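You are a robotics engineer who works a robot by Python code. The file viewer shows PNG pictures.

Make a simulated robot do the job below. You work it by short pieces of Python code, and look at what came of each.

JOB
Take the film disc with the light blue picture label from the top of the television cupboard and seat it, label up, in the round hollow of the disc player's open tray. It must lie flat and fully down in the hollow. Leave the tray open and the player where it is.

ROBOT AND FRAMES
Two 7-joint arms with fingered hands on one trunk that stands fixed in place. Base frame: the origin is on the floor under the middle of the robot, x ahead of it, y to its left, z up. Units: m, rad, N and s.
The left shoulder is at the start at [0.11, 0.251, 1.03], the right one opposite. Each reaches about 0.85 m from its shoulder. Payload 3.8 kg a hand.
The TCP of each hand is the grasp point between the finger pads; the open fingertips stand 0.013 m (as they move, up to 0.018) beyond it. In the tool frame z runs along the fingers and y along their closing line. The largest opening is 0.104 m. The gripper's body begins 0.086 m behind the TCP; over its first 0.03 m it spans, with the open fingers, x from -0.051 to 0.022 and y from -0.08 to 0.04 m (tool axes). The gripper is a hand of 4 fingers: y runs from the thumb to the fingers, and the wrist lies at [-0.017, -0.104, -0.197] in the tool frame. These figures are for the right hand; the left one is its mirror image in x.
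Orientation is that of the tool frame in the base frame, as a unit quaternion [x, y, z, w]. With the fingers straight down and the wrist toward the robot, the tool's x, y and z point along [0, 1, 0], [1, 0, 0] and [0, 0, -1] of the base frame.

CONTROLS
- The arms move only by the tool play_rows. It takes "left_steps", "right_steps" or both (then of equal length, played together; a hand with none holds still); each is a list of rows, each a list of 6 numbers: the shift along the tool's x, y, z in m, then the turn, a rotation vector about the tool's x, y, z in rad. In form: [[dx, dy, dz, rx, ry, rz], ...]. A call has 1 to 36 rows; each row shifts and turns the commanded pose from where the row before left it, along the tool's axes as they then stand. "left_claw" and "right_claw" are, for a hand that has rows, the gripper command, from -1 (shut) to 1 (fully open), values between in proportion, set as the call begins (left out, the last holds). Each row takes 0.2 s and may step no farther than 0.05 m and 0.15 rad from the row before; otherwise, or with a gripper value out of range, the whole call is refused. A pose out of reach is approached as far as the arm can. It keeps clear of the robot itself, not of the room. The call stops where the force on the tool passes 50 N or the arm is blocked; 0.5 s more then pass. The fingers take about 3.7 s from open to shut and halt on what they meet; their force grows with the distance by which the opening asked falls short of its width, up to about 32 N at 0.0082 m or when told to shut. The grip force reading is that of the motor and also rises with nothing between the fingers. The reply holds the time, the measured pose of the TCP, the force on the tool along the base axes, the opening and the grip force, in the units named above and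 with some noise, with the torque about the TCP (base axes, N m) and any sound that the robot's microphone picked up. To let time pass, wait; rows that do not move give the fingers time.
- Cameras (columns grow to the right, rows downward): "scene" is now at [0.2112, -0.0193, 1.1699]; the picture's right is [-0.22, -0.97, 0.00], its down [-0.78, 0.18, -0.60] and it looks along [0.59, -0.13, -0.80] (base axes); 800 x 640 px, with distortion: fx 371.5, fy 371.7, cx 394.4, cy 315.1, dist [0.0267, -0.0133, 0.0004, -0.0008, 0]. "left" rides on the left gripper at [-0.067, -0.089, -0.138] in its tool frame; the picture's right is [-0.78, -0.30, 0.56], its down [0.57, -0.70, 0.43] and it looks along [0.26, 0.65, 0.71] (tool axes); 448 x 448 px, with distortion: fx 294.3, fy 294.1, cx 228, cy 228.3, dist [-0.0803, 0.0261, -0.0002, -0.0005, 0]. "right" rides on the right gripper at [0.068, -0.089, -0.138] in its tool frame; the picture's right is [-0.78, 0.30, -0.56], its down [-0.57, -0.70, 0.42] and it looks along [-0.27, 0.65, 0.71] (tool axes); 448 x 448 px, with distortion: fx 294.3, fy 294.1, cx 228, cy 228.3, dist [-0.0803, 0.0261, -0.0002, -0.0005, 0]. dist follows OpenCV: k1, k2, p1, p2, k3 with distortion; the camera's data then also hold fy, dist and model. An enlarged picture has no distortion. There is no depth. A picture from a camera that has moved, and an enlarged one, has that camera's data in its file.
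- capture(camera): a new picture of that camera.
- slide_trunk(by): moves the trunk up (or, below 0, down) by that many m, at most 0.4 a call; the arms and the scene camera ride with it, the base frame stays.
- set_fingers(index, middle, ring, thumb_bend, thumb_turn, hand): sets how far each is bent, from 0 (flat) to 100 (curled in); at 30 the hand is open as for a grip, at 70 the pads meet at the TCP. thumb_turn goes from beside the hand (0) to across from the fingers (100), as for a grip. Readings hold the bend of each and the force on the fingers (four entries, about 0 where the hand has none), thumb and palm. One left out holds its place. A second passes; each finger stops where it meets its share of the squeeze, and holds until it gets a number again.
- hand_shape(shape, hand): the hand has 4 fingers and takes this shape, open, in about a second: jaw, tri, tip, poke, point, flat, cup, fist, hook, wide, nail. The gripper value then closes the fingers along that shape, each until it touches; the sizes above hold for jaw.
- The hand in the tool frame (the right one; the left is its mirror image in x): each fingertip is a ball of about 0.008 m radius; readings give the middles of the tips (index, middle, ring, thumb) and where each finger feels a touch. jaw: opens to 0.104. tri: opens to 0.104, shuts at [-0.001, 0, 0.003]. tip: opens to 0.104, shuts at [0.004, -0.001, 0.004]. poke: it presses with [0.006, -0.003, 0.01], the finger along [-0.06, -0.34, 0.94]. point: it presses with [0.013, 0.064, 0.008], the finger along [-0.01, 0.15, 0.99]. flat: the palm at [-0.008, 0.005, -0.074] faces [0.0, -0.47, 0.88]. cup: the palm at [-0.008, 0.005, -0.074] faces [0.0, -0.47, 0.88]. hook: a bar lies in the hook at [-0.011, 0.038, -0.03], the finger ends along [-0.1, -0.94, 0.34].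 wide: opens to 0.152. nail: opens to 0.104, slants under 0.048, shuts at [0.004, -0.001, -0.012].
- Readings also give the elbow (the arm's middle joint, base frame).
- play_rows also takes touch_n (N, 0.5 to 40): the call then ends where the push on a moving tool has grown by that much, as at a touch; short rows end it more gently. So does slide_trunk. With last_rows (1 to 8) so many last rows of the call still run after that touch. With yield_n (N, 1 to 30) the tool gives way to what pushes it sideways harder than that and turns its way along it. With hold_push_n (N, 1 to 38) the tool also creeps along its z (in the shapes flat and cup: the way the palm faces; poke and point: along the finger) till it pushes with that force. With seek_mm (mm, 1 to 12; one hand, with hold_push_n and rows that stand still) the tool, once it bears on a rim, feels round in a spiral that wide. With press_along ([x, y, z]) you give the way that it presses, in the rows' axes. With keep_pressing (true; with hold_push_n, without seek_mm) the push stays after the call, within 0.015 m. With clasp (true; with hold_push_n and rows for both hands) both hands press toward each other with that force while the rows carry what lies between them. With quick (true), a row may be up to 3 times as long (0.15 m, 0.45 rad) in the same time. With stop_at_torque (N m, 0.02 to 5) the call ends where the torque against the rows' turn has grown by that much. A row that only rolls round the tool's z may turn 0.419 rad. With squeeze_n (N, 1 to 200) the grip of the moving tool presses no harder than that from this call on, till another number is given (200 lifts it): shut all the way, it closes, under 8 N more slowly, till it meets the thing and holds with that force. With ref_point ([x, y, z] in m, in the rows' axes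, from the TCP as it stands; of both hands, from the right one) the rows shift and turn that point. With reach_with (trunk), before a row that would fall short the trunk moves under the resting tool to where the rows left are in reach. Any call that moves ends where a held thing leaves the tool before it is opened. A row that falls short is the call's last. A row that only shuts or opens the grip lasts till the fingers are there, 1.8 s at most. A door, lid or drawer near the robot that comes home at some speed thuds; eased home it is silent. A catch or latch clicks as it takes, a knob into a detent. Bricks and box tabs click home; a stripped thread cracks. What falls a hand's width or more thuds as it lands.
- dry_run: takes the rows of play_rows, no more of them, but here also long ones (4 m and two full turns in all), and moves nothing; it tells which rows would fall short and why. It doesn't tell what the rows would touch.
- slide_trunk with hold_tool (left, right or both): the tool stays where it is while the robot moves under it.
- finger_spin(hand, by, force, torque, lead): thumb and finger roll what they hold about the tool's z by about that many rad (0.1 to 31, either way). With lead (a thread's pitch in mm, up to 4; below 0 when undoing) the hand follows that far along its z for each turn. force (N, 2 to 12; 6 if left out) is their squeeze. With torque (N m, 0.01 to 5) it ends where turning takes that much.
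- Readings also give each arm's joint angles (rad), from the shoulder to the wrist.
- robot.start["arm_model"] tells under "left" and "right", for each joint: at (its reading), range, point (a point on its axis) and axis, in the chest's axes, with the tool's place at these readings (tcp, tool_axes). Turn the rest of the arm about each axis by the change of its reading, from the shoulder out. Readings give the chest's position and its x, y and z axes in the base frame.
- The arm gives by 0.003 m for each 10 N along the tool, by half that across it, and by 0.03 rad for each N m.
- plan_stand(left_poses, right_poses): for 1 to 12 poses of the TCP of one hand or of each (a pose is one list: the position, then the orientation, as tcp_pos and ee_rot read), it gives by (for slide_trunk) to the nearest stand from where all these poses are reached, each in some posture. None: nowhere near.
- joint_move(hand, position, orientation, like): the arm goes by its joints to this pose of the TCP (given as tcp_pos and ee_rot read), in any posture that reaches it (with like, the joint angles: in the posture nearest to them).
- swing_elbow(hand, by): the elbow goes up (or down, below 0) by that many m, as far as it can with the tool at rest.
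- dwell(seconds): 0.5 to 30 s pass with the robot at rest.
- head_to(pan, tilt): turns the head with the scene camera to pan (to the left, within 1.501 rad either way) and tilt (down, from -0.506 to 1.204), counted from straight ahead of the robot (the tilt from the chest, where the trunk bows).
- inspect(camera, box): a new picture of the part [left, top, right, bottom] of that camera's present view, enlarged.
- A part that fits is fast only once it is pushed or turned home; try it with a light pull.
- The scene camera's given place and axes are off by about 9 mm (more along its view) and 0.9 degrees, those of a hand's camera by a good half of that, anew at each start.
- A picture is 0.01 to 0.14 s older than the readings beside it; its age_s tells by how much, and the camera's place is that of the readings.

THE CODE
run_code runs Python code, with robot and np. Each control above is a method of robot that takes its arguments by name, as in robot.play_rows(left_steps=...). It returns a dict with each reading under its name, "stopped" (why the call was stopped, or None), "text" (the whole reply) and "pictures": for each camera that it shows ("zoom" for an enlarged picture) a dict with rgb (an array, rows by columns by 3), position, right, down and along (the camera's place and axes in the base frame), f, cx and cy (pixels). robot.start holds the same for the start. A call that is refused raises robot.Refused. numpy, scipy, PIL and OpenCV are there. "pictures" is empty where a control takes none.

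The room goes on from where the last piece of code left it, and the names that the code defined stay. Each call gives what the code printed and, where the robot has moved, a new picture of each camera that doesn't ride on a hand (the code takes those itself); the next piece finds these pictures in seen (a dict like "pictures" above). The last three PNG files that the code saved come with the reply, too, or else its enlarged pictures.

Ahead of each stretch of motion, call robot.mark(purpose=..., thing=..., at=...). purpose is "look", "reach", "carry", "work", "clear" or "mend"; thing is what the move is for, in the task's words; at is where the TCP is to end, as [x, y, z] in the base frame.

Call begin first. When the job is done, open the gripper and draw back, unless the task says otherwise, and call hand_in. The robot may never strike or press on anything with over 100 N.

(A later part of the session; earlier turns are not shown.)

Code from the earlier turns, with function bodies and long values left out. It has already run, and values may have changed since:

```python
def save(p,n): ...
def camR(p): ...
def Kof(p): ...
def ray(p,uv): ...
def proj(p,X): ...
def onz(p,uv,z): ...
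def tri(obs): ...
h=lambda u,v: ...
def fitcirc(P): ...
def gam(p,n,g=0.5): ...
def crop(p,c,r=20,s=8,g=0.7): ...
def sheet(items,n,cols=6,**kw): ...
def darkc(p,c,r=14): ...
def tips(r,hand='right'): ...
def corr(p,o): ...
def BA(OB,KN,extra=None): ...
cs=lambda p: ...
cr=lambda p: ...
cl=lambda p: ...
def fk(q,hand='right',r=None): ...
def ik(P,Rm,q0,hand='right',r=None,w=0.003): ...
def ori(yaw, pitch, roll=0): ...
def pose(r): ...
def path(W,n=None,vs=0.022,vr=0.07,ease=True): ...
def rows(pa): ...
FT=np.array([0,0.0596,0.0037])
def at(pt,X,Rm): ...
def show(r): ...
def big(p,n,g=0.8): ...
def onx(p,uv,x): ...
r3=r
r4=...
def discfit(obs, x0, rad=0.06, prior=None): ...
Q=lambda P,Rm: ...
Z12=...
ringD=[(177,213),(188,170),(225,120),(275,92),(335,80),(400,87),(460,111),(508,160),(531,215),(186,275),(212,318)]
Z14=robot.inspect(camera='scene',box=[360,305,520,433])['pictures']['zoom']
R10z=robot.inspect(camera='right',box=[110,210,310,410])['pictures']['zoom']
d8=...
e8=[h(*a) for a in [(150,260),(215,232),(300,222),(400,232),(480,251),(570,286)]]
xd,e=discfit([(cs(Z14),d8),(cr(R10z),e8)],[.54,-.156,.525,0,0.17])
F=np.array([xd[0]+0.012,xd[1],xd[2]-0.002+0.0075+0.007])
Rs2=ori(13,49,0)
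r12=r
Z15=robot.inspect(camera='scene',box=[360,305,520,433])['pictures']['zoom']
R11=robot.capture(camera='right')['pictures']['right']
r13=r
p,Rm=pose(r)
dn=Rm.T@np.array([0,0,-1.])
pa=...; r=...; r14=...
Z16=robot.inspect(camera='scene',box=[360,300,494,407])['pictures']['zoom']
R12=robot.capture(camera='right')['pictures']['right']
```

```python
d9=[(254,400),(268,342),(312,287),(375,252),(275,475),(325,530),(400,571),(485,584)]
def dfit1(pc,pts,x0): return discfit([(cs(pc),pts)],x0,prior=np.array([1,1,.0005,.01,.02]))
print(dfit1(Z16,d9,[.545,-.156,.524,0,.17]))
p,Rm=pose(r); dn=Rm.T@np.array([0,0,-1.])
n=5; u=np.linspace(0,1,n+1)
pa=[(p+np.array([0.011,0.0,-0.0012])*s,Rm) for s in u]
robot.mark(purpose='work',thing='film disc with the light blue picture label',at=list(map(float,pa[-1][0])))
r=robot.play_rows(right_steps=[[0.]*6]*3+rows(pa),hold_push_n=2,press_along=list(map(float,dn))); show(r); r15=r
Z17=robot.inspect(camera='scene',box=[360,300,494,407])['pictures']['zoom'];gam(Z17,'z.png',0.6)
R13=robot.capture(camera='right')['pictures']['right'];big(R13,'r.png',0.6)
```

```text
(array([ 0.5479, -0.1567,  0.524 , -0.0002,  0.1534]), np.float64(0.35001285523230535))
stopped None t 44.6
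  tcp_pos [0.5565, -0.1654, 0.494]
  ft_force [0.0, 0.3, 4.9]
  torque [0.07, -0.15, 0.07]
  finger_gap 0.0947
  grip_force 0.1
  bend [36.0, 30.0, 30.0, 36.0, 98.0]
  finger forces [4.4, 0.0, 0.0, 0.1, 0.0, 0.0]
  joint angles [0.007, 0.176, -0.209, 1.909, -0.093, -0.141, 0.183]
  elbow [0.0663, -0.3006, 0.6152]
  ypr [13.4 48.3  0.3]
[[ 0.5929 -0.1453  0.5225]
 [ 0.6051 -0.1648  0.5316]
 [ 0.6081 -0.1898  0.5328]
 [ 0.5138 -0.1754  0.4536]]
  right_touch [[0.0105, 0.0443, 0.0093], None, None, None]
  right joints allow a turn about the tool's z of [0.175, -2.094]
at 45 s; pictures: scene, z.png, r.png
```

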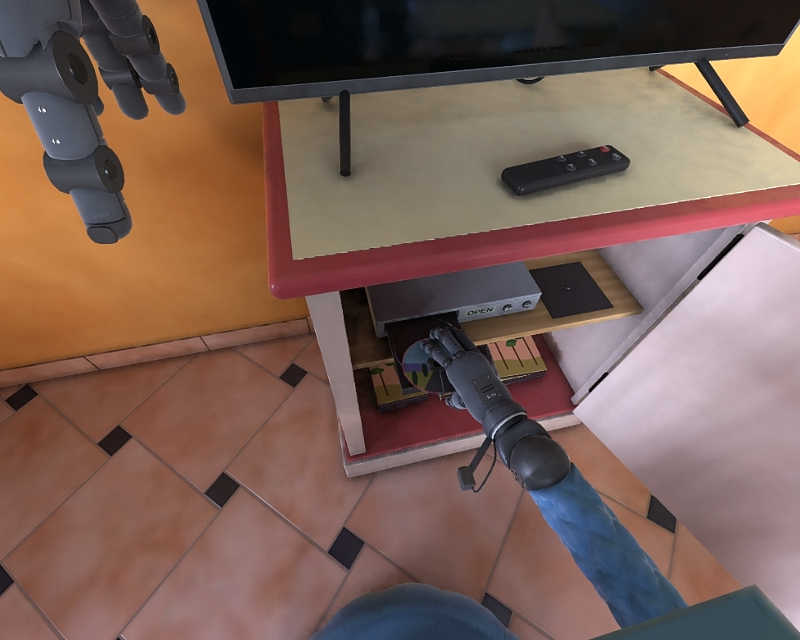

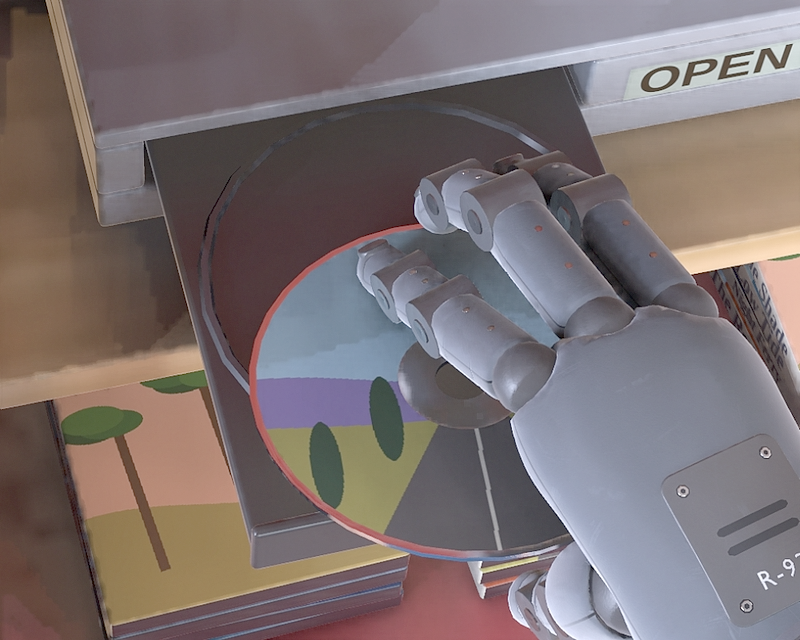

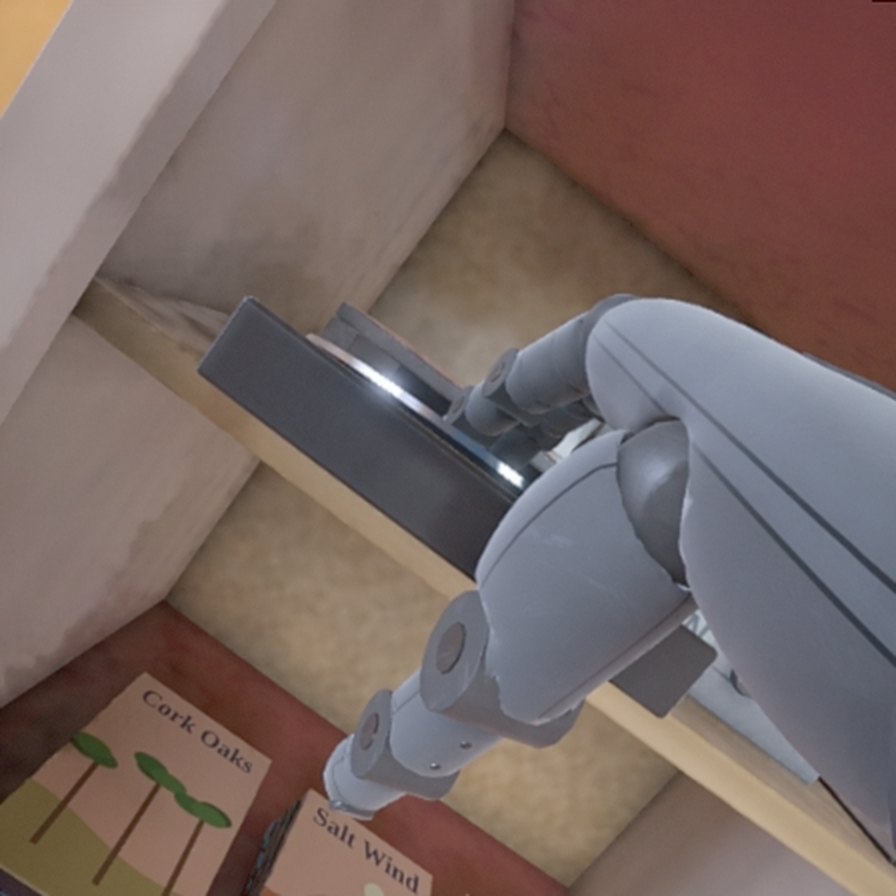

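```python
Z18=robot.inspect(camera='scene',box=[360,300,494,407])['pictures']['zoom'];gam(Z18,'z.png',0.6)
for nm,pc,uv in (('Z12',Z12,(217,444)),('Z15',Z15,(217,444)),('Z16',Z16,(259,561)),('Z17',Z17,(252,538))): print(nm,onz(cs(pc),uv,0.5272))
for nm,pc,uv in (('R11',R11,h(245,393)),('R12',R12,h(219,351)),('R13',R13,h(198,372))):
    d=ray(cr(pc),uv);o=cr(pc)['position'];print(nm,o+d*(-0.0872-o[1])/d[1])
d10=[(248,380),(262,322),(306,268),(369,233),(269,453),(319,507),(394,547),(480,560)]
print(dfit1(Z17,d10,[.555,-.156,.5235,0,.16]))
for q_ in (r3,r4,r12,r13,r14,r15): print(q_['right_fingertips'],q_['right_bend'])
print(r15['text'])
sheet([('15',Z15,(217,444)),('16',Z16,(259,561)),('17',Z17,(252,538)),('18',Z18,(252,538))],'s.png',cols=4,r=25,s=5,g=0.6)
```

```text
Z12 [ 0.5123 -0.0875  0.5272]
Z15 [ 0.5122 -0.0875  0.5272]
Z16 [ 0.5119 -0.0874  0.5272]
Z17 [ 0.5186 -0.0872  0.5272]
R11 [ 0.5089 -0.0872  0.507 ]
R12 [ 0.5133 -0.0872  0.5063]
R13 [ 0.5224 -0.0872  0.5061]
(array([ 0.555 , -0.1568,  0.5235,  0.0005,  0.1523]), np.float64(0.31767197011090903))
[[0.0111, 0.0592, 0.0033], [-0.0115, 0.06, 0.0041], [-0.0353, 0.0601, -0.0002], [-0.0001, -0.0597, 0.0017]] [30.0, 30.0, 30.0, 30.0, 98.0]
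[[0.0119, 0.0584, 0.0023], [-0.0115, 0.06, 0.0041], [-0.0353, 0.0601, -0.0002], [-0.0001, -0.0597, 0.0017]] [32.0, 30.0, 30.0, 30.0, 98.0]
[[0.0118, 0.0592, 0.003], [-0.0104, 0.0605, 0.0035], [-0.0354, 0.0592, 0.0007], [-0.0001, -0.0596, 0.001]] [30.0, 30.0, 30.0, 36.0, 98.0]
[[0.0118, 0.0592, 0.003], [-0.0104, 0.0605, 0.0035], [-0.0354, 0.0592, 0.0007], [-0.0001, -0.0596, 0.001]] [30.0, 30.0, 30.0, 36.0, 98.0]
[[0.0121, 0.058, 0.0016], [-0.0104, 0.0605, 0.0035], [-0.0354, 0.0592, 0.0007], [-0.0001, -0.0596, 0.001]] [33.0, 30.0, 30.0, 36.0, 98.0]
[[0.0114, 0.0488, 0.0054], [-0.0104, 0.0605, 0.0035], [-0.0354, 0.0592, 0.0007], [-0.0001, -0.0596, 0.001]] [36.0, 30.0, 30.0, 36.0, 98.0]
time: 44.6
left_tcp_pos: [0.4824, 0.0803, 0.964]
left_ee_rot: [0.707, 0.707, 0.001, 0.0]
left_ft_force: [-0.3, 0.3, 0.0]
left_torque: [0.08, 0.03, 0.04]
left_finger_gap: 0.1036
left_grip_force: 0.1
left_shape: jaw
left_bend: [30.0, 30.0, 30.0, 30.0, 98.0]
left_finger forces: [0.0, 0.0, 0.0, 0.0, 0.1, 0.1]
left_fingertips: [[-0.0119, 0.0595, 0.0033], [0.0113, 0.0602, 0.0042], [0.0346, 0.0596, -0.0002], [-0.0001, -0.0609, 0.001]]
left_joint angles: [2.3, 0.447, -1.077, 2.115, 1.527, -2.014, 1.593]
left_elbow: [0.4315, 0.3662, 1.0468]
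right_tcp_pos: [0.5565, -0.1654, 0.494]
right_ee_rot: [0.581, 0.732, 0.28, 0.22]
right_ft_force: [0.0, 0.3, 4.9]
right_torque: [0.07, -0.15, 0.07]
right_finger_gap: 0.0947
right_grip_force: 0.1
right_shape: jaw
right_bend: [36.0, 30.0, 30.0, 36.0, 98.0]
right_finger forces: [4.4, 0.0, 0.0, 0.1, 0.0, 0.0]
right_fingertips: [[0.0114, 0.0488, 0.0054], [-0.0104, 0.0605, 0.0035], [-0.0354, 0.0592, 0.0007], [-0.0001, -0.0596, 0.001]]
right_touch: [[0.0105, 0.0443, 0.0093], -, -, -]
right_joint angles: [0.007, 0.176, -0.209, 1.909, -0.093, -0.141, 0.183]
right_elbow: [0.0663, -0.3006, 0.6152]
right joints allow a turn about the tool's z of: [0.175, -2.094]
trunk travel left (down, up): [-0.085, 0.671]
chest position: [0.1397, 0.0011, 0.933]
chest axes: [[0.931, -0.0001, -0.3651], [0.0, 1.0, 0.0], [0.3651, 0.0, 0.931]]
head pan, tilt: [-0.223, 0.918]
at 47 s; pictures: z.png, s.png
```

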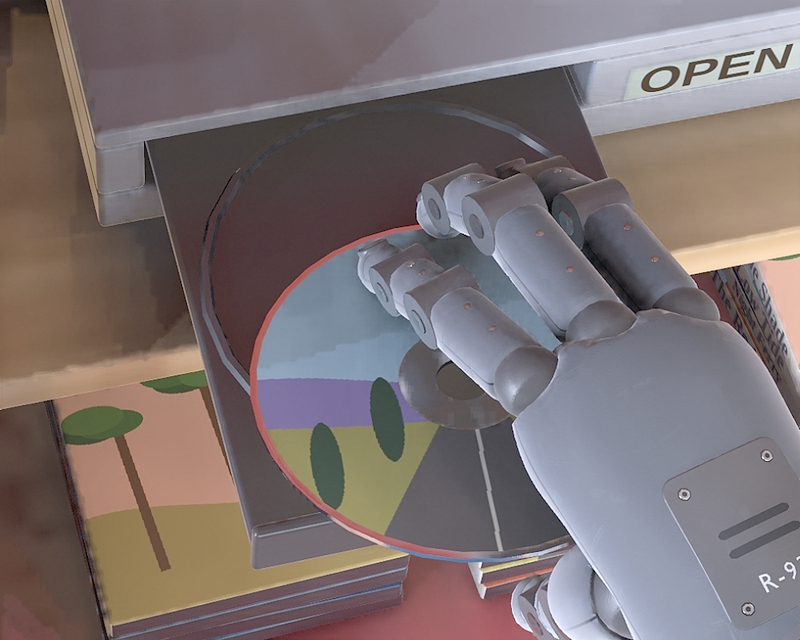

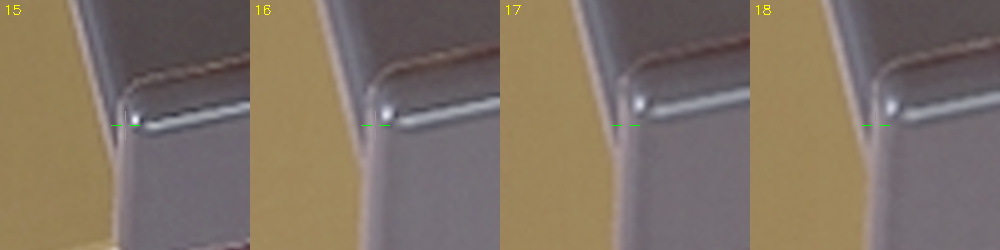

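```python
p,Rm=pose(r)
pa=[(p+np.array(d),Rm) for d in [(0,0,0),(-.0015,0,-.0002),(-.004,0,-.0004),(-.0065,0,-.0005),(-.0085,0,-.0005)]]
robot.mark(purpose='mend',thing="disc player's open tray",at=list(map(float,pa[-1][0])))
r=robot.play_rows(right_steps=rows(pa)); show(r); r16=r; print(r['right_fingertips'])
Z19=robot.inspect(camera='scene',box=[360,300,494,407])['pictures']['zoom'];gam(Z19,'z.png',0.6)
```

```text
stopped None t 48.1
  tcp_pos [0.5477, -0.1648, 0.4906]
  ft_force [1.4, 0.9, 3.1]
  torque [0.08, -0.12, 0.0]
  finger_gap 0.0937
  grip_force 0.0
  bend [36.0, 30.0, 30.0, 36.0, 98.0]
  finger forces [3.9, 0.0, 0.0, 0.0, 0.0, 0.0]
  joint angles [-0.021, 0.171, -0.206, 1.922, -0.098, -0.136, 0.178]
  elbow [0.0604, -0.2992, 0.6223]
  ypr [12.9 48.7 -0. ]
[[ 0.5857 -0.1443  0.5217]
 [ 0.5966 -0.1642  0.5279]
 [ 0.5994 -0.1892  0.5292]
 [ 0.5047 -0.1748  0.4505]]
  right_touch [[0.0126, 0.0468, 0.0078], None, None, None]
  right joints allow a turn about the tool's z of [0.175, -2.094]
[[0.0115, 0.0518, 0.0042], [-0.0104, 0.0605, 0.0035], [-0.0354, 0.0592, 0.0007], [-0.0001, -0.0596, 0.001]]
at 48 s; pictures: scene, z.png
```

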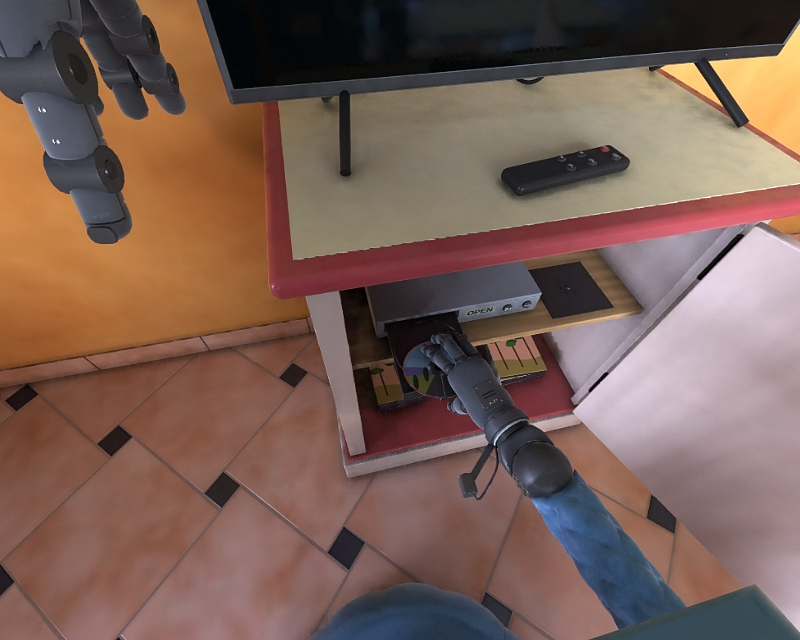

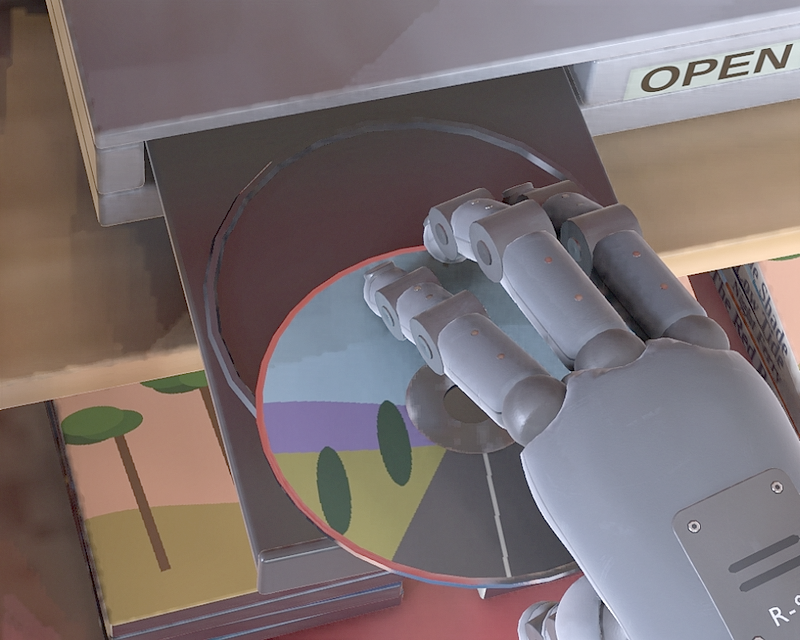

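```python
p,Rm=pose(r); IDX=np.array([0.0113,0.047,0.005]); i0=p+Rm@IDX
Rh=ori(15,72,0)
pa=path([(p,Rm),(p+[0,0,0.011],Rm),at(IDX,(0.5475,-0.157,0.541),Rh)],vs=0.008,vr=0.07)
for pp,RR in pa: print((pp+RR@IDX).round(3),(pp+RR@[0,-.043,-.048]).round(3),(pp+RR@[0,-.054,-.017]).round(3))
dr=robot.dry_run(right_steps=rows(pa)); print(dr['text'])
if 'every row is in reach' in dr['text']:
    robot.mark(purpose='reach',thing='film disc with the light blue picture label',at=list(map(float,pa[-1][0]-[0,0,0.013])))
    r=robot.play_rows(right_steps=rows(pa)); show(r)
    if r['stopped'] is None:
        r=robot.set_fingers(index=40,middle=24,ring=24,thumb_bend=22,hand='right'); show(r); print(r['right_fingertips'])
    r17=r
    Z20=robot.inspect(camera='scene',box=[360,300,494,407])['pictures']['zoom'];gam(Z20,'z.png',0.6)
    R14=robot.inspect(camera='right',box=[120,110,330,320])['pictures']['zoom'];big(R14,'r.png',0.6)
```

```text
[ 0.583 -0.145  0.518] [ 0.485 -0.179  0.498] [ 0.497 -0.176  0.468]
[ 0.583 -0.145  0.521] [ 0.485 -0.179  0.502] [ 0.497 -0.176  0.471]
[ 0.583 -0.145  0.527] [ 0.485 -0.179  0.507] [ 0.497 -0.176  0.477]
[ 0.583 -0.145  0.532] [ 0.485 -0.179  0.513] [ 0.497 -0.177  0.482]
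[ 0.581 -0.146  0.537] [ 0.483 -0.18   0.52 ] [ 0.494 -0.178  0.489]
[ 0.577 -0.147  0.541] [ 0.479 -0.182  0.529] [ 0.489 -0.18   0.498]
[ 0.572 -0.149  0.544] [ 0.473 -0.185  0.538] [ 0.481 -0.183  0.507]
[ 0.565 -0.151  0.545] [ 0.466 -0.188  0.547] [ 0.472 -0.186  0.515]
[ 0.558 -0.154  0.544] [ 0.46  -0.19   0.555] [ 0.463 -0.19   0.522]
[ 0.552 -0.156  0.542] [ 0.455 -0.193  0.56 ] [ 0.456 -0.193  0.527]
[ 0.548 -0.157  0.541] [ 0.452 -0.194  0.564] [ 0.451 -0.195  0.531]
every row is in reach
right fingertips at the last pose, as now bent (base frame): [[0.551, -0.156, 0.542], [0.565, -0.176, 0.545], [0.57, -0.2, 0.548], [0.451, -0.196, 0.512]]
stopped None t 52.5
  tcp_pos [0.5058, -0.1806, 0.5319]
  ft_force [-0.2, 0.3, -0.4]
  torque [-0.02, -0.01, -0.01]
  finger_gap 0.0957
  grip_force 0.1
  bend [31.0, 30.0, 30.0, 36.0, 98.0]
  finger forces [0.1, 0.1, 0.0, 0.0, 0.0, 0.1]
  joint angles [0.042, 0.344, -0.246, 2.293, 0.075, -0.923, 0.195]
  elbow [0.0787, -0.3534, 0.6265]
  ypr [14.8 72.1 -0.2]
[[ 0.556  -0.1545  0.5466]
 [ 0.5651 -0.1754  0.5472]
 [ 0.5696 -0.2001  0.5495]
 [ 0.4514 -0.1954  0.5126]]
  right joints allow a turn about the tool's z of [0.349, -5.061]
stopped None t 53.7
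  tcp_pos [0.5055, -0.1806, 0.5315]
  ft_force [0.3, 0.3, -0.2]
  torque [0.01, -0.05, -0.01]
  finger_gap 0.1129
  grip_force 0.0
  bend [28.0, 24.0, 24.0, 22.0, 98.0]
  finger forces [0.0, 0.1, 0.0, 0.0, 0.1, 0.0]
  joint angles [0.04, 0.344, -0.246, 2.293, 0.073, -0.92, 0.195]
  elbow [0.0787, -0.3534, 0.6265]
  ypr [14.8 71.9 -0.3]
[[ 0.5599 -0.1525  0.548 ]
 [ 0.5738 -0.1733  0.55  ]
 [ 0.5772 -0.1983  0.5554]
 [ 0.4457 -0.1983  0.5127]]
  left_mean force [0.08, 0.1, 0.07]
  right_mean force [-0.23, -0.23, 0.04]
[[0.0129, 0.062, 0.0028], [-0.0108, 0.0702, 0.0034], [-0.0358, 0.0688, -0.0027], [-0.0015, -0.0651, -0.0014]]
at 54 s; pictures: scene, z.png, r.png
```

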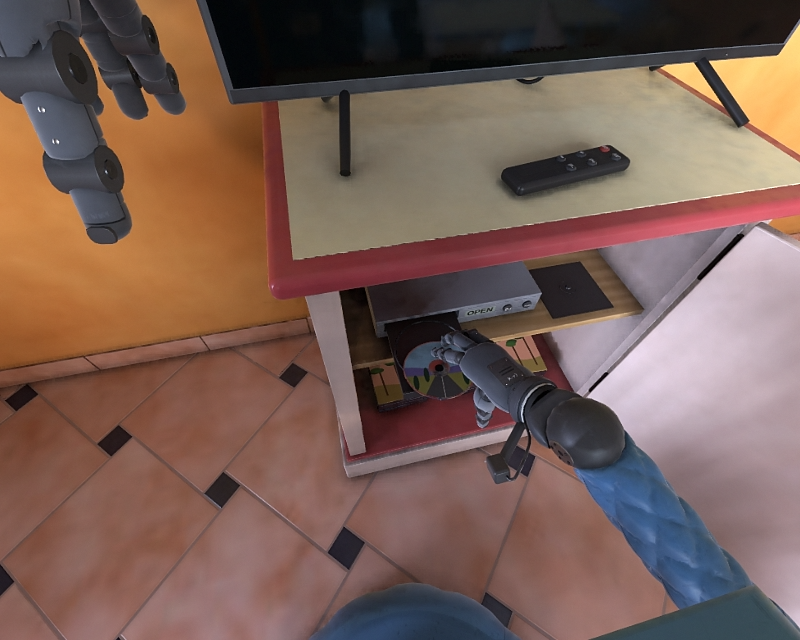

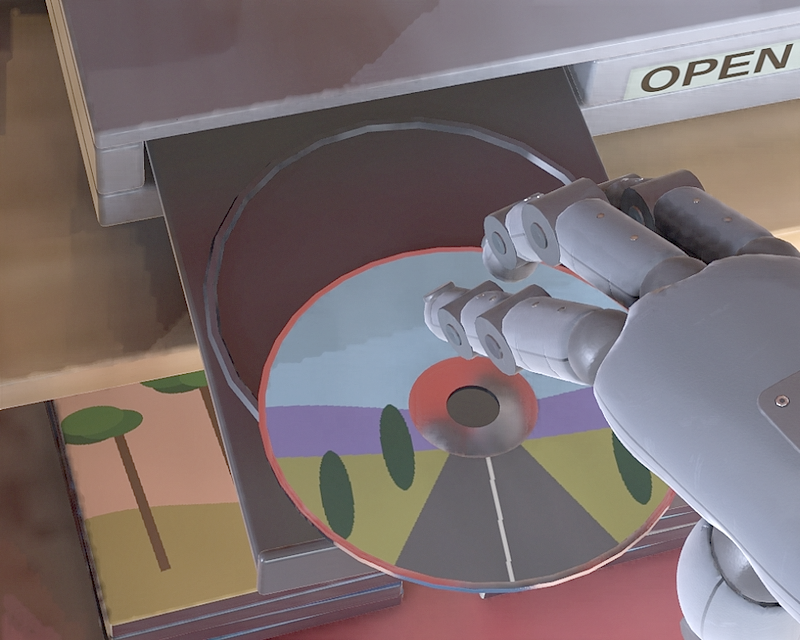

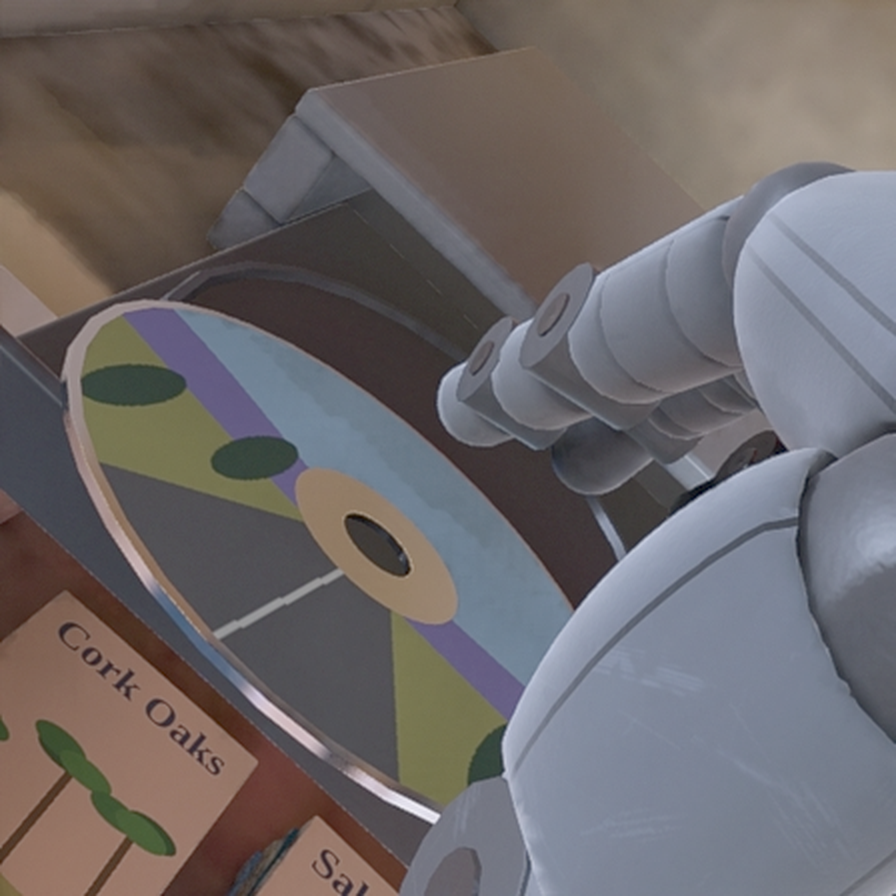

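```python
r=robot.set_fingers(index=40,hand='right'); show(r); print(r['right_fingertips']); r18=r
Z21=robot.inspect(camera='scene',box=[360,300,494,407])['pictures']['zoom'];gam(Z21,'z.png',0.6)
R15=robot.inspect(camera='right',box=[120,110,330,320])['pictures']['zoom'];big(R15,'r.png',0.6)
print('hole',tri([(cs(Z20),(473,406)),(cr(R14),h(378,545))]))
print(proj(cs(Z21),tips(r)[0]),proj(cr(R15),tips(r)[0])*2)
```

```text
stopped None t 55.0
  tcp_pos [0.5055, -0.1805, 0.5316]
  ft_force [-0.1, -0.2, 1.1]
  torque [0.02, 0.03, -0.01]
  finger_gap 0.102
  grip_force 0.1
  bend [37.0, 24.0, 24.0, 26.0, 98.0]
  finger forces [0.0, 0.0, 0.0, 0.1, 0.0, 0.0]
  joint angles [0.04, 0.344, -0.246, 2.293, 0.073, -0.92, 0.195]
  elbow [0.0787, -0.3534, 0.6265]
  ypr [14.8 71.9 -0.3]
[[ 0.5491 -0.1568  0.5437]
 [ 0.5738 -0.1732  0.5501]
 [ 0.5772 -0.1982  0.5555]
 [ 0.4449 -0.1981  0.5123]]
  left_mean force [0.01, -0.15, -0.31]
  right_mean force [-0.04, -0.16, 0.04]
[[0.0115, 0.0497, 0.0034], [-0.0108, 0.0702, 0.0034], [-0.0358, 0.0688, -0.0027], [-0.0011, -0.066, -0.0012]]
hole (array([ 0.546 , -0.1568,  0.523 ]), [0.0007, 0.0007])
[[475.6383 360.124 ]] [[459.8467 463.5974]]
at 55 s; pictures: scene, z.png, r.png
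```

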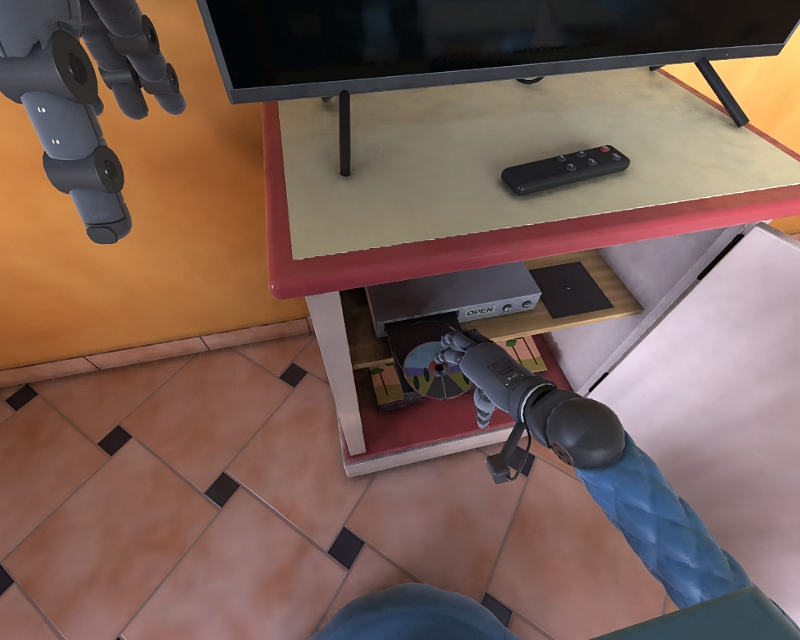

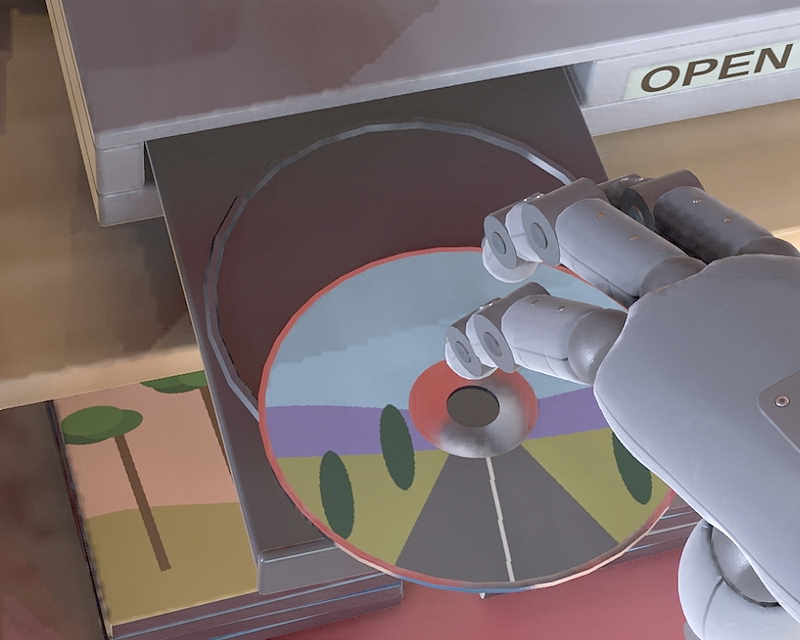

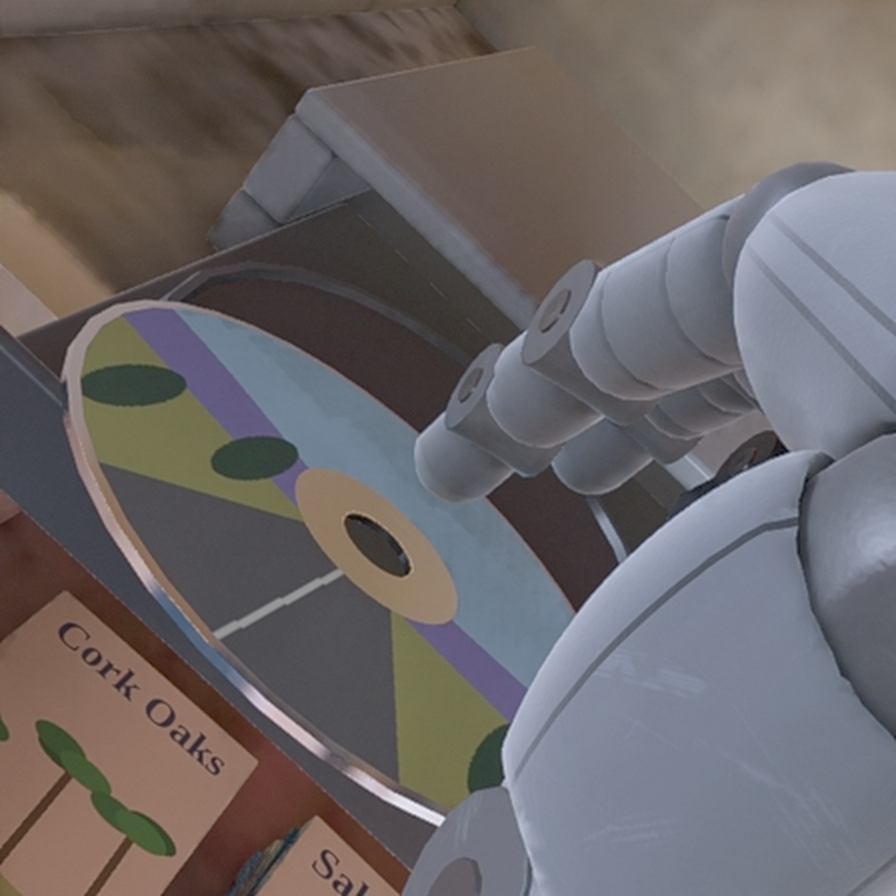

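```python
p,Rm=pose(r)
pa=[(p+np.array(d),Rm) for d in [(0,0,0),(-.001,0,-.003),(-.002,0,-.007),(-.0026,0,-.0105),(-.0026,0,-.013),(-.0026,0,-.0145),(-.0026,0,-.0158),(-.0026,0,-.017)]]
robot.mark(purpose='reach',thing='film disc with the light blue picture label',at=list(map(float,pa[-1][0])))
r=robot.play_rows(right_steps=rows(pa),touch_n=2); show(r); r19=r; print(r['right_fingertips'])
Z22=robot.inspect(camera='scene',box=[360,300,494,407])['pictures']['zoom'];gam(Z22,'z.png',0.6)
R16=robot.inspect(camera='right',box=[120,110,330,320])['pictures']['zoom'];big(R16,'r.png',0.6)
```

```text
stopped stopped in row 7 (right hand): the force on the tool changed by as much as was asked; the commanded pose now lies on the row's line, as far along as the tool got t 57.2
  tcp_pos [0.5033, -0.1812, 0.5165]
  ft_force [0.4, 1.3, 1.9]
  torque [0.0, -0.02, 0.01]
  finger_gap 0.0987
  grip_force 0.5
  bend [40.0, 24.0, 24.0, 24.0, 98.0]
  finger forces [1.5, 0.0, 0.0, 0.0, 0.1, 0.0]
  joint angles [0.021, 0.34, -0.248, 2.255, 0.063, -0.862, 0.194]
  elbow [0.0781, -0.3523, 0.6303]
  ypr [15.  71.9 -0.1]
[[ 0.5431 -0.1588  0.5269]
 [ 0.5715 -0.1739  0.5351]
 [ 0.5749 -0.1989  0.5405]
 [ 0.4414 -0.1984  0.4965]]
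  right_touch [[0.0079, 0.0472, 0.0099], None, None, None]
  right joints allow a turn about the tool's z of [0.349, -5.061]
  stopped in row 7 (right hand) the force on the tool changed by as much as was asked; the commanded pose now lies on the row's line, as far along as the tool got
[[0.0112, 0.0453, 0.0039], [-0.0108, 0.0702, 0.0034], [-0.0358, 0.0688, -0.0027], [-0.0004, -0.0673, -0.001]]
at 57 s; pictures: scene, z.png, r.png
```

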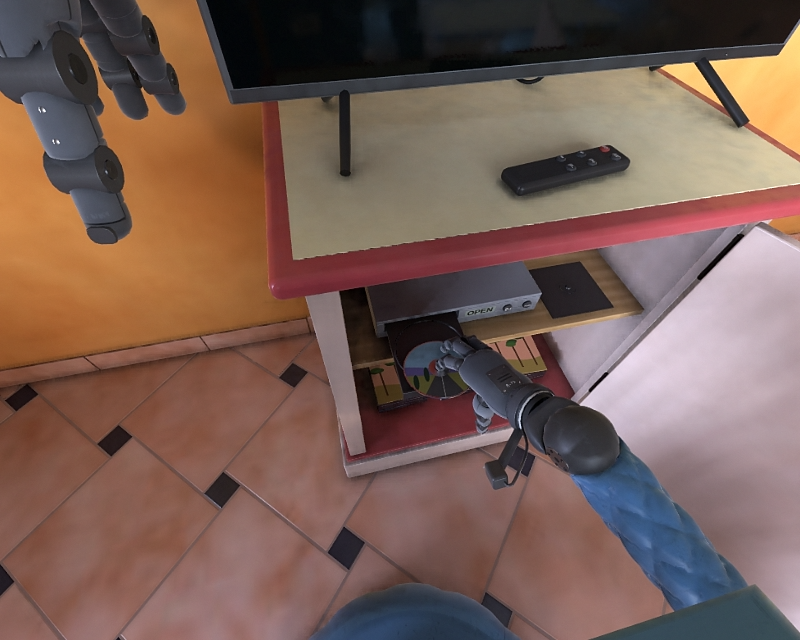

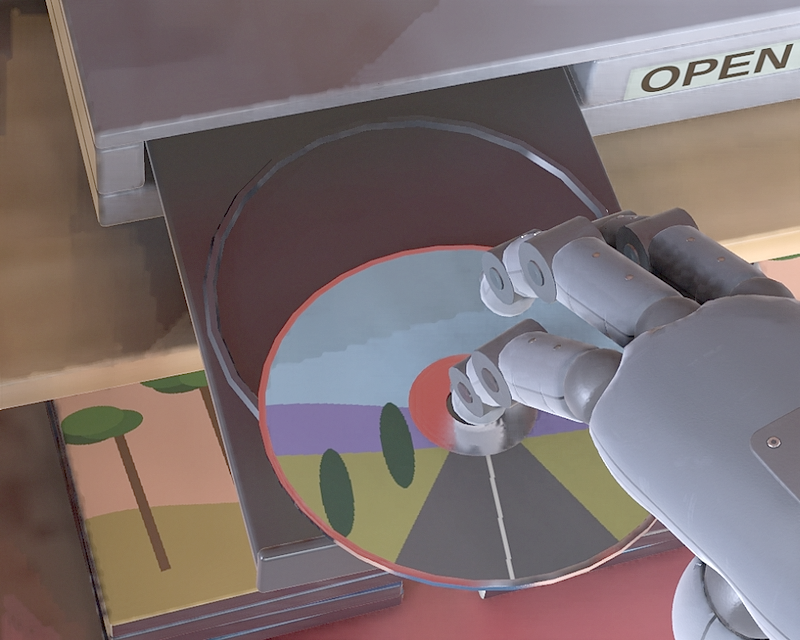

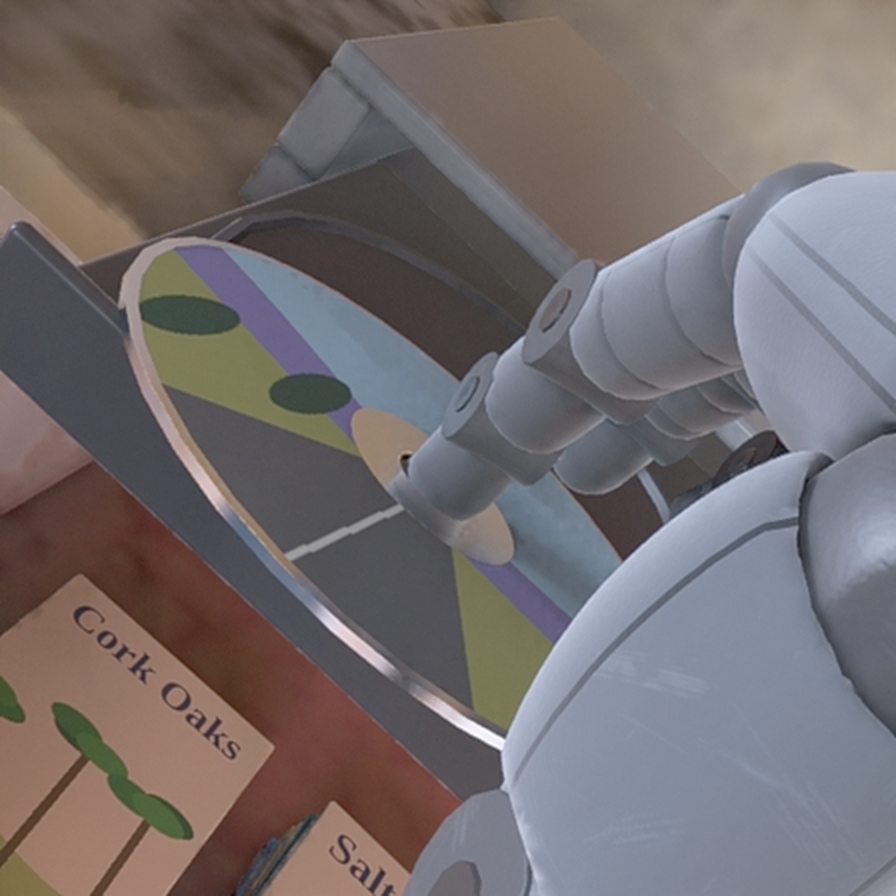

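```python
p,Rm=pose(r)
pa=[(p+np.array(d),Rm) for d in [(0,0,0),(.002,.001,.0003),(.005,.002,.0003),(.009,.002,0),(.013,.002,-.0003),(.016,.002,-.0006),(.018,.002,-.0008)]]
robot.mark(purpose='work',thing='film disc with the light blue picture label',at=list(map(float,p+[0.046,0.002,-0.006])))
r=robot.play_rows(right_steps=rows(pa)); show(r); r20=r; print(r['right_fingertips'])
Z23=robot.inspect(camera='scene',box=[360,300,494,407])['pictures']['zoom'];gam(Z23,'z.png',0.6)
R17=robot.inspect(camera='right',box=[120,110,330,320])['pictures']['zoom'];big(R17,'r.png',0.6)
```

```text
stopped None t 58.8
  tcp_pos [0.5204, -0.1776, 0.5161]
  ft_force [-0.2, 0.6, 0.8]
  torque [0.02, -0.04, 0.01]
  finger_gap 0.0987
  grip_force 1.0
  bend [40.0, 24.0, 24.0, 24.0, 98.0]
  finger forces [1.4, 0.1, 0.1, 0.0, 0.1, 0.1]
  joint angles [0.082, 0.33, -0.26, 2.21, 0.075, -0.878, 0.188]
  elbow [0.0963, -0.349, 0.6247]
  ypr [15.  71.9 -0.1]
[[ 0.5622 -0.1546  0.5263]
 [ 0.5886 -0.1703  0.5347]
 [ 0.592  -0.1953  0.5401]
 [ 0.46   -0.1937  0.4962]]
  right_touch [[0.0121, 0.0493, 0.0117], None, None, None]
  right joints allow a turn about the tool's z of [0.349, -5.061]
[[0.0113, 0.0472, 0.0047], [-0.0108, 0.0702, 0.0034], [-0.0358, 0.0688, -0.0027], [0.0002, -0.0656, -0.0005]]
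at 59 s; pictures: scene, z.png, r.png
```

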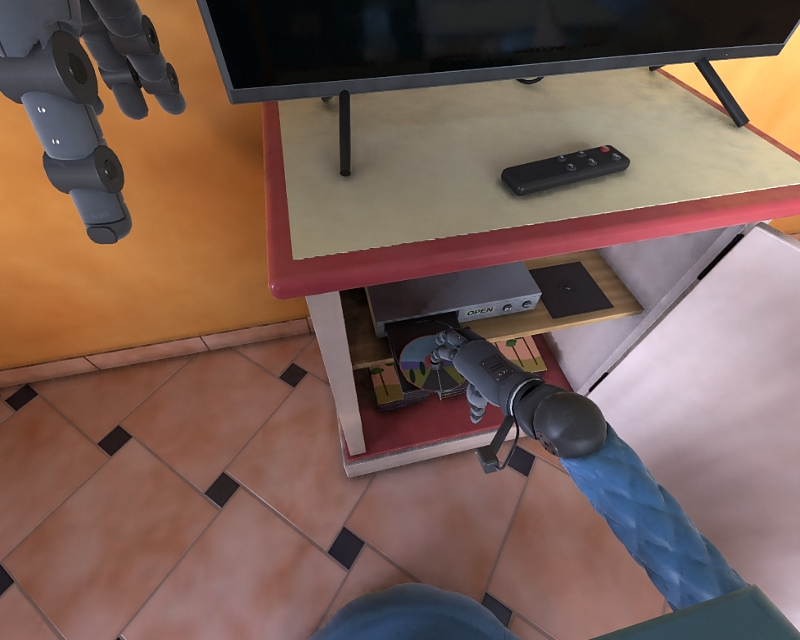

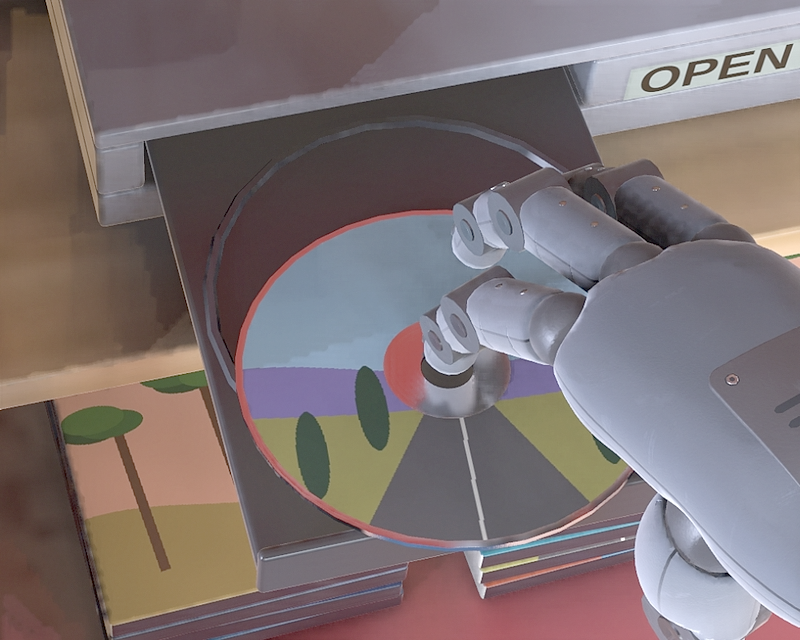

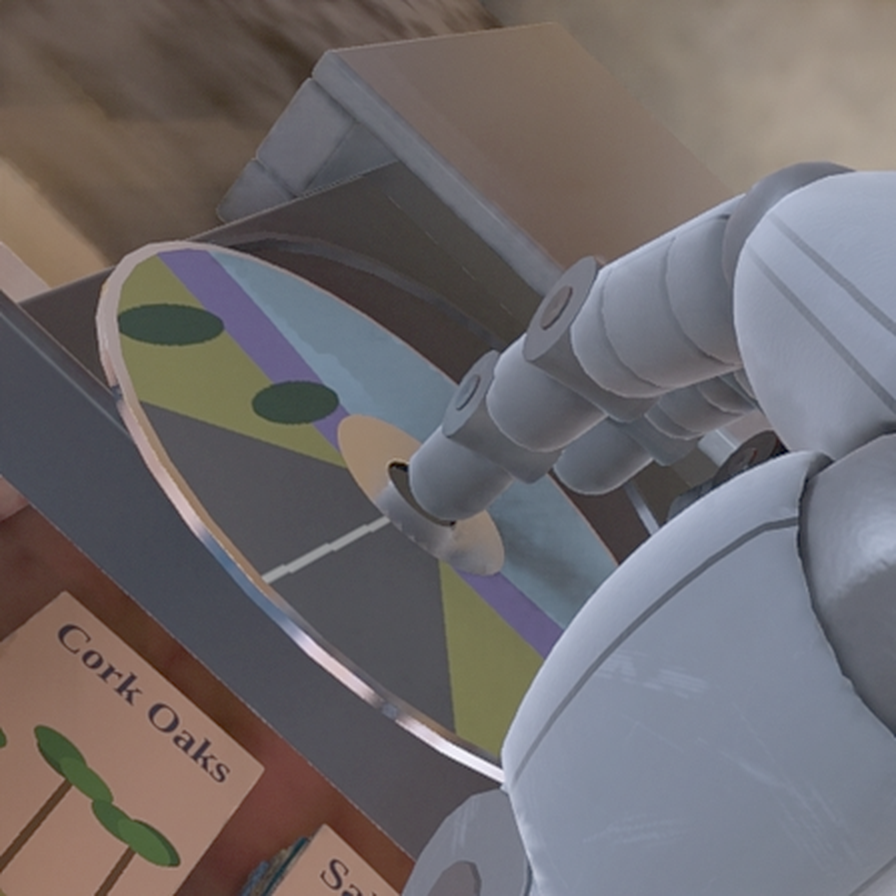

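```python
d11=[(235,368),(248,310),(290,255),(355,219),(420,210),(255,440),(305,497),(380,538),(465,549),(545,535),(600,503)]
xd,e=dfit1(Z23,d11,[.56,-.156,.5228,0,.135]);print(xd,e)
ringE=[(211,290),(221,232),(265,175),(325,141),(400,125),(470,131),(530,158),(220,355)]
HC,rr,e=fitcirc(onz(cs(Z23),ringE,0.5158));print(HC,rr)
print(fitcirc(onz(cs(Z12),ringD,0.5158)))
p,Rm=pose(r)
dy=-0.156-xd[1]; dx=0.579-xd[0]; print(dx,dy)
u=np.array([0,.1,.27,.47,.67,.86,1])
pa=[(p+np.array([dx,dy,-0.0026])*s,Rm) for s in u]
r=robot.play_rows(right_steps=rows(pa)); show(r); r21=r; print(r['right_fingertips'])
Z24=robot.inspect(camera='scene',box=[360,300,494,407])['pictures']['zoom'];gam(Z24,'z.png',0.6)
R18=robot.inspect(camera='right',box=[120,110,330,320])['pictures']['zoom'];big(R18,'r.png',0.6)
```

```text
[ 0.56   -0.1539  0.5227  0.0008  0.1312] 0.6510678213588068
[ 0.5883 -0.1552] 0.0620106903953529
(array([ 0.5877, -0.1558]), np.float64(0.06260441565416862), np.float64(0.000387853463691897))
0.018975667207746127 -0.0020766896110199773
stopped None t 60.5
  tcp_pos [0.5416, -0.1813, 0.5147]
  ft_force [-0.6, -0.1, 3.6]
  torque [0.13, -0.16, 0.01]
  finger_gap 0.0997
  grip_force 2.5
  bend [40.0, 24.0, 24.0, 23.0, 98.0]
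  finger forces [4.1, 0.0, 0.0, 0.0, 0.1, 0.0]
  joint angles [0.141, 0.333, -0.26, 2.155, 0.103, -0.871, 0.182]
  elbow [0.1137, -0.3488, 0.6232]
  ypr [14.9 71.7 -0.1]
[[ 0.5834 -0.1584  0.5251]
 [ 0.6098 -0.1742  0.5335]
 [ 0.6131 -0.1992  0.5389]
 [ 0.4812 -0.1973  0.4946]]
  right_touch [[0.0136, 0.0499, 0.0115], None, None, None]
  right joints allow a turn about the tool's z of [0.349, -5.061]
[[0.0113, 0.0472, 0.0047], [-0.0108, 0.0702, 0.0034], [-0.0358, 0.0688, -0.0027], [0.0002, -0.0656, -0.0005]]
at 60 s; pictures: scene, z.png, r.png
```

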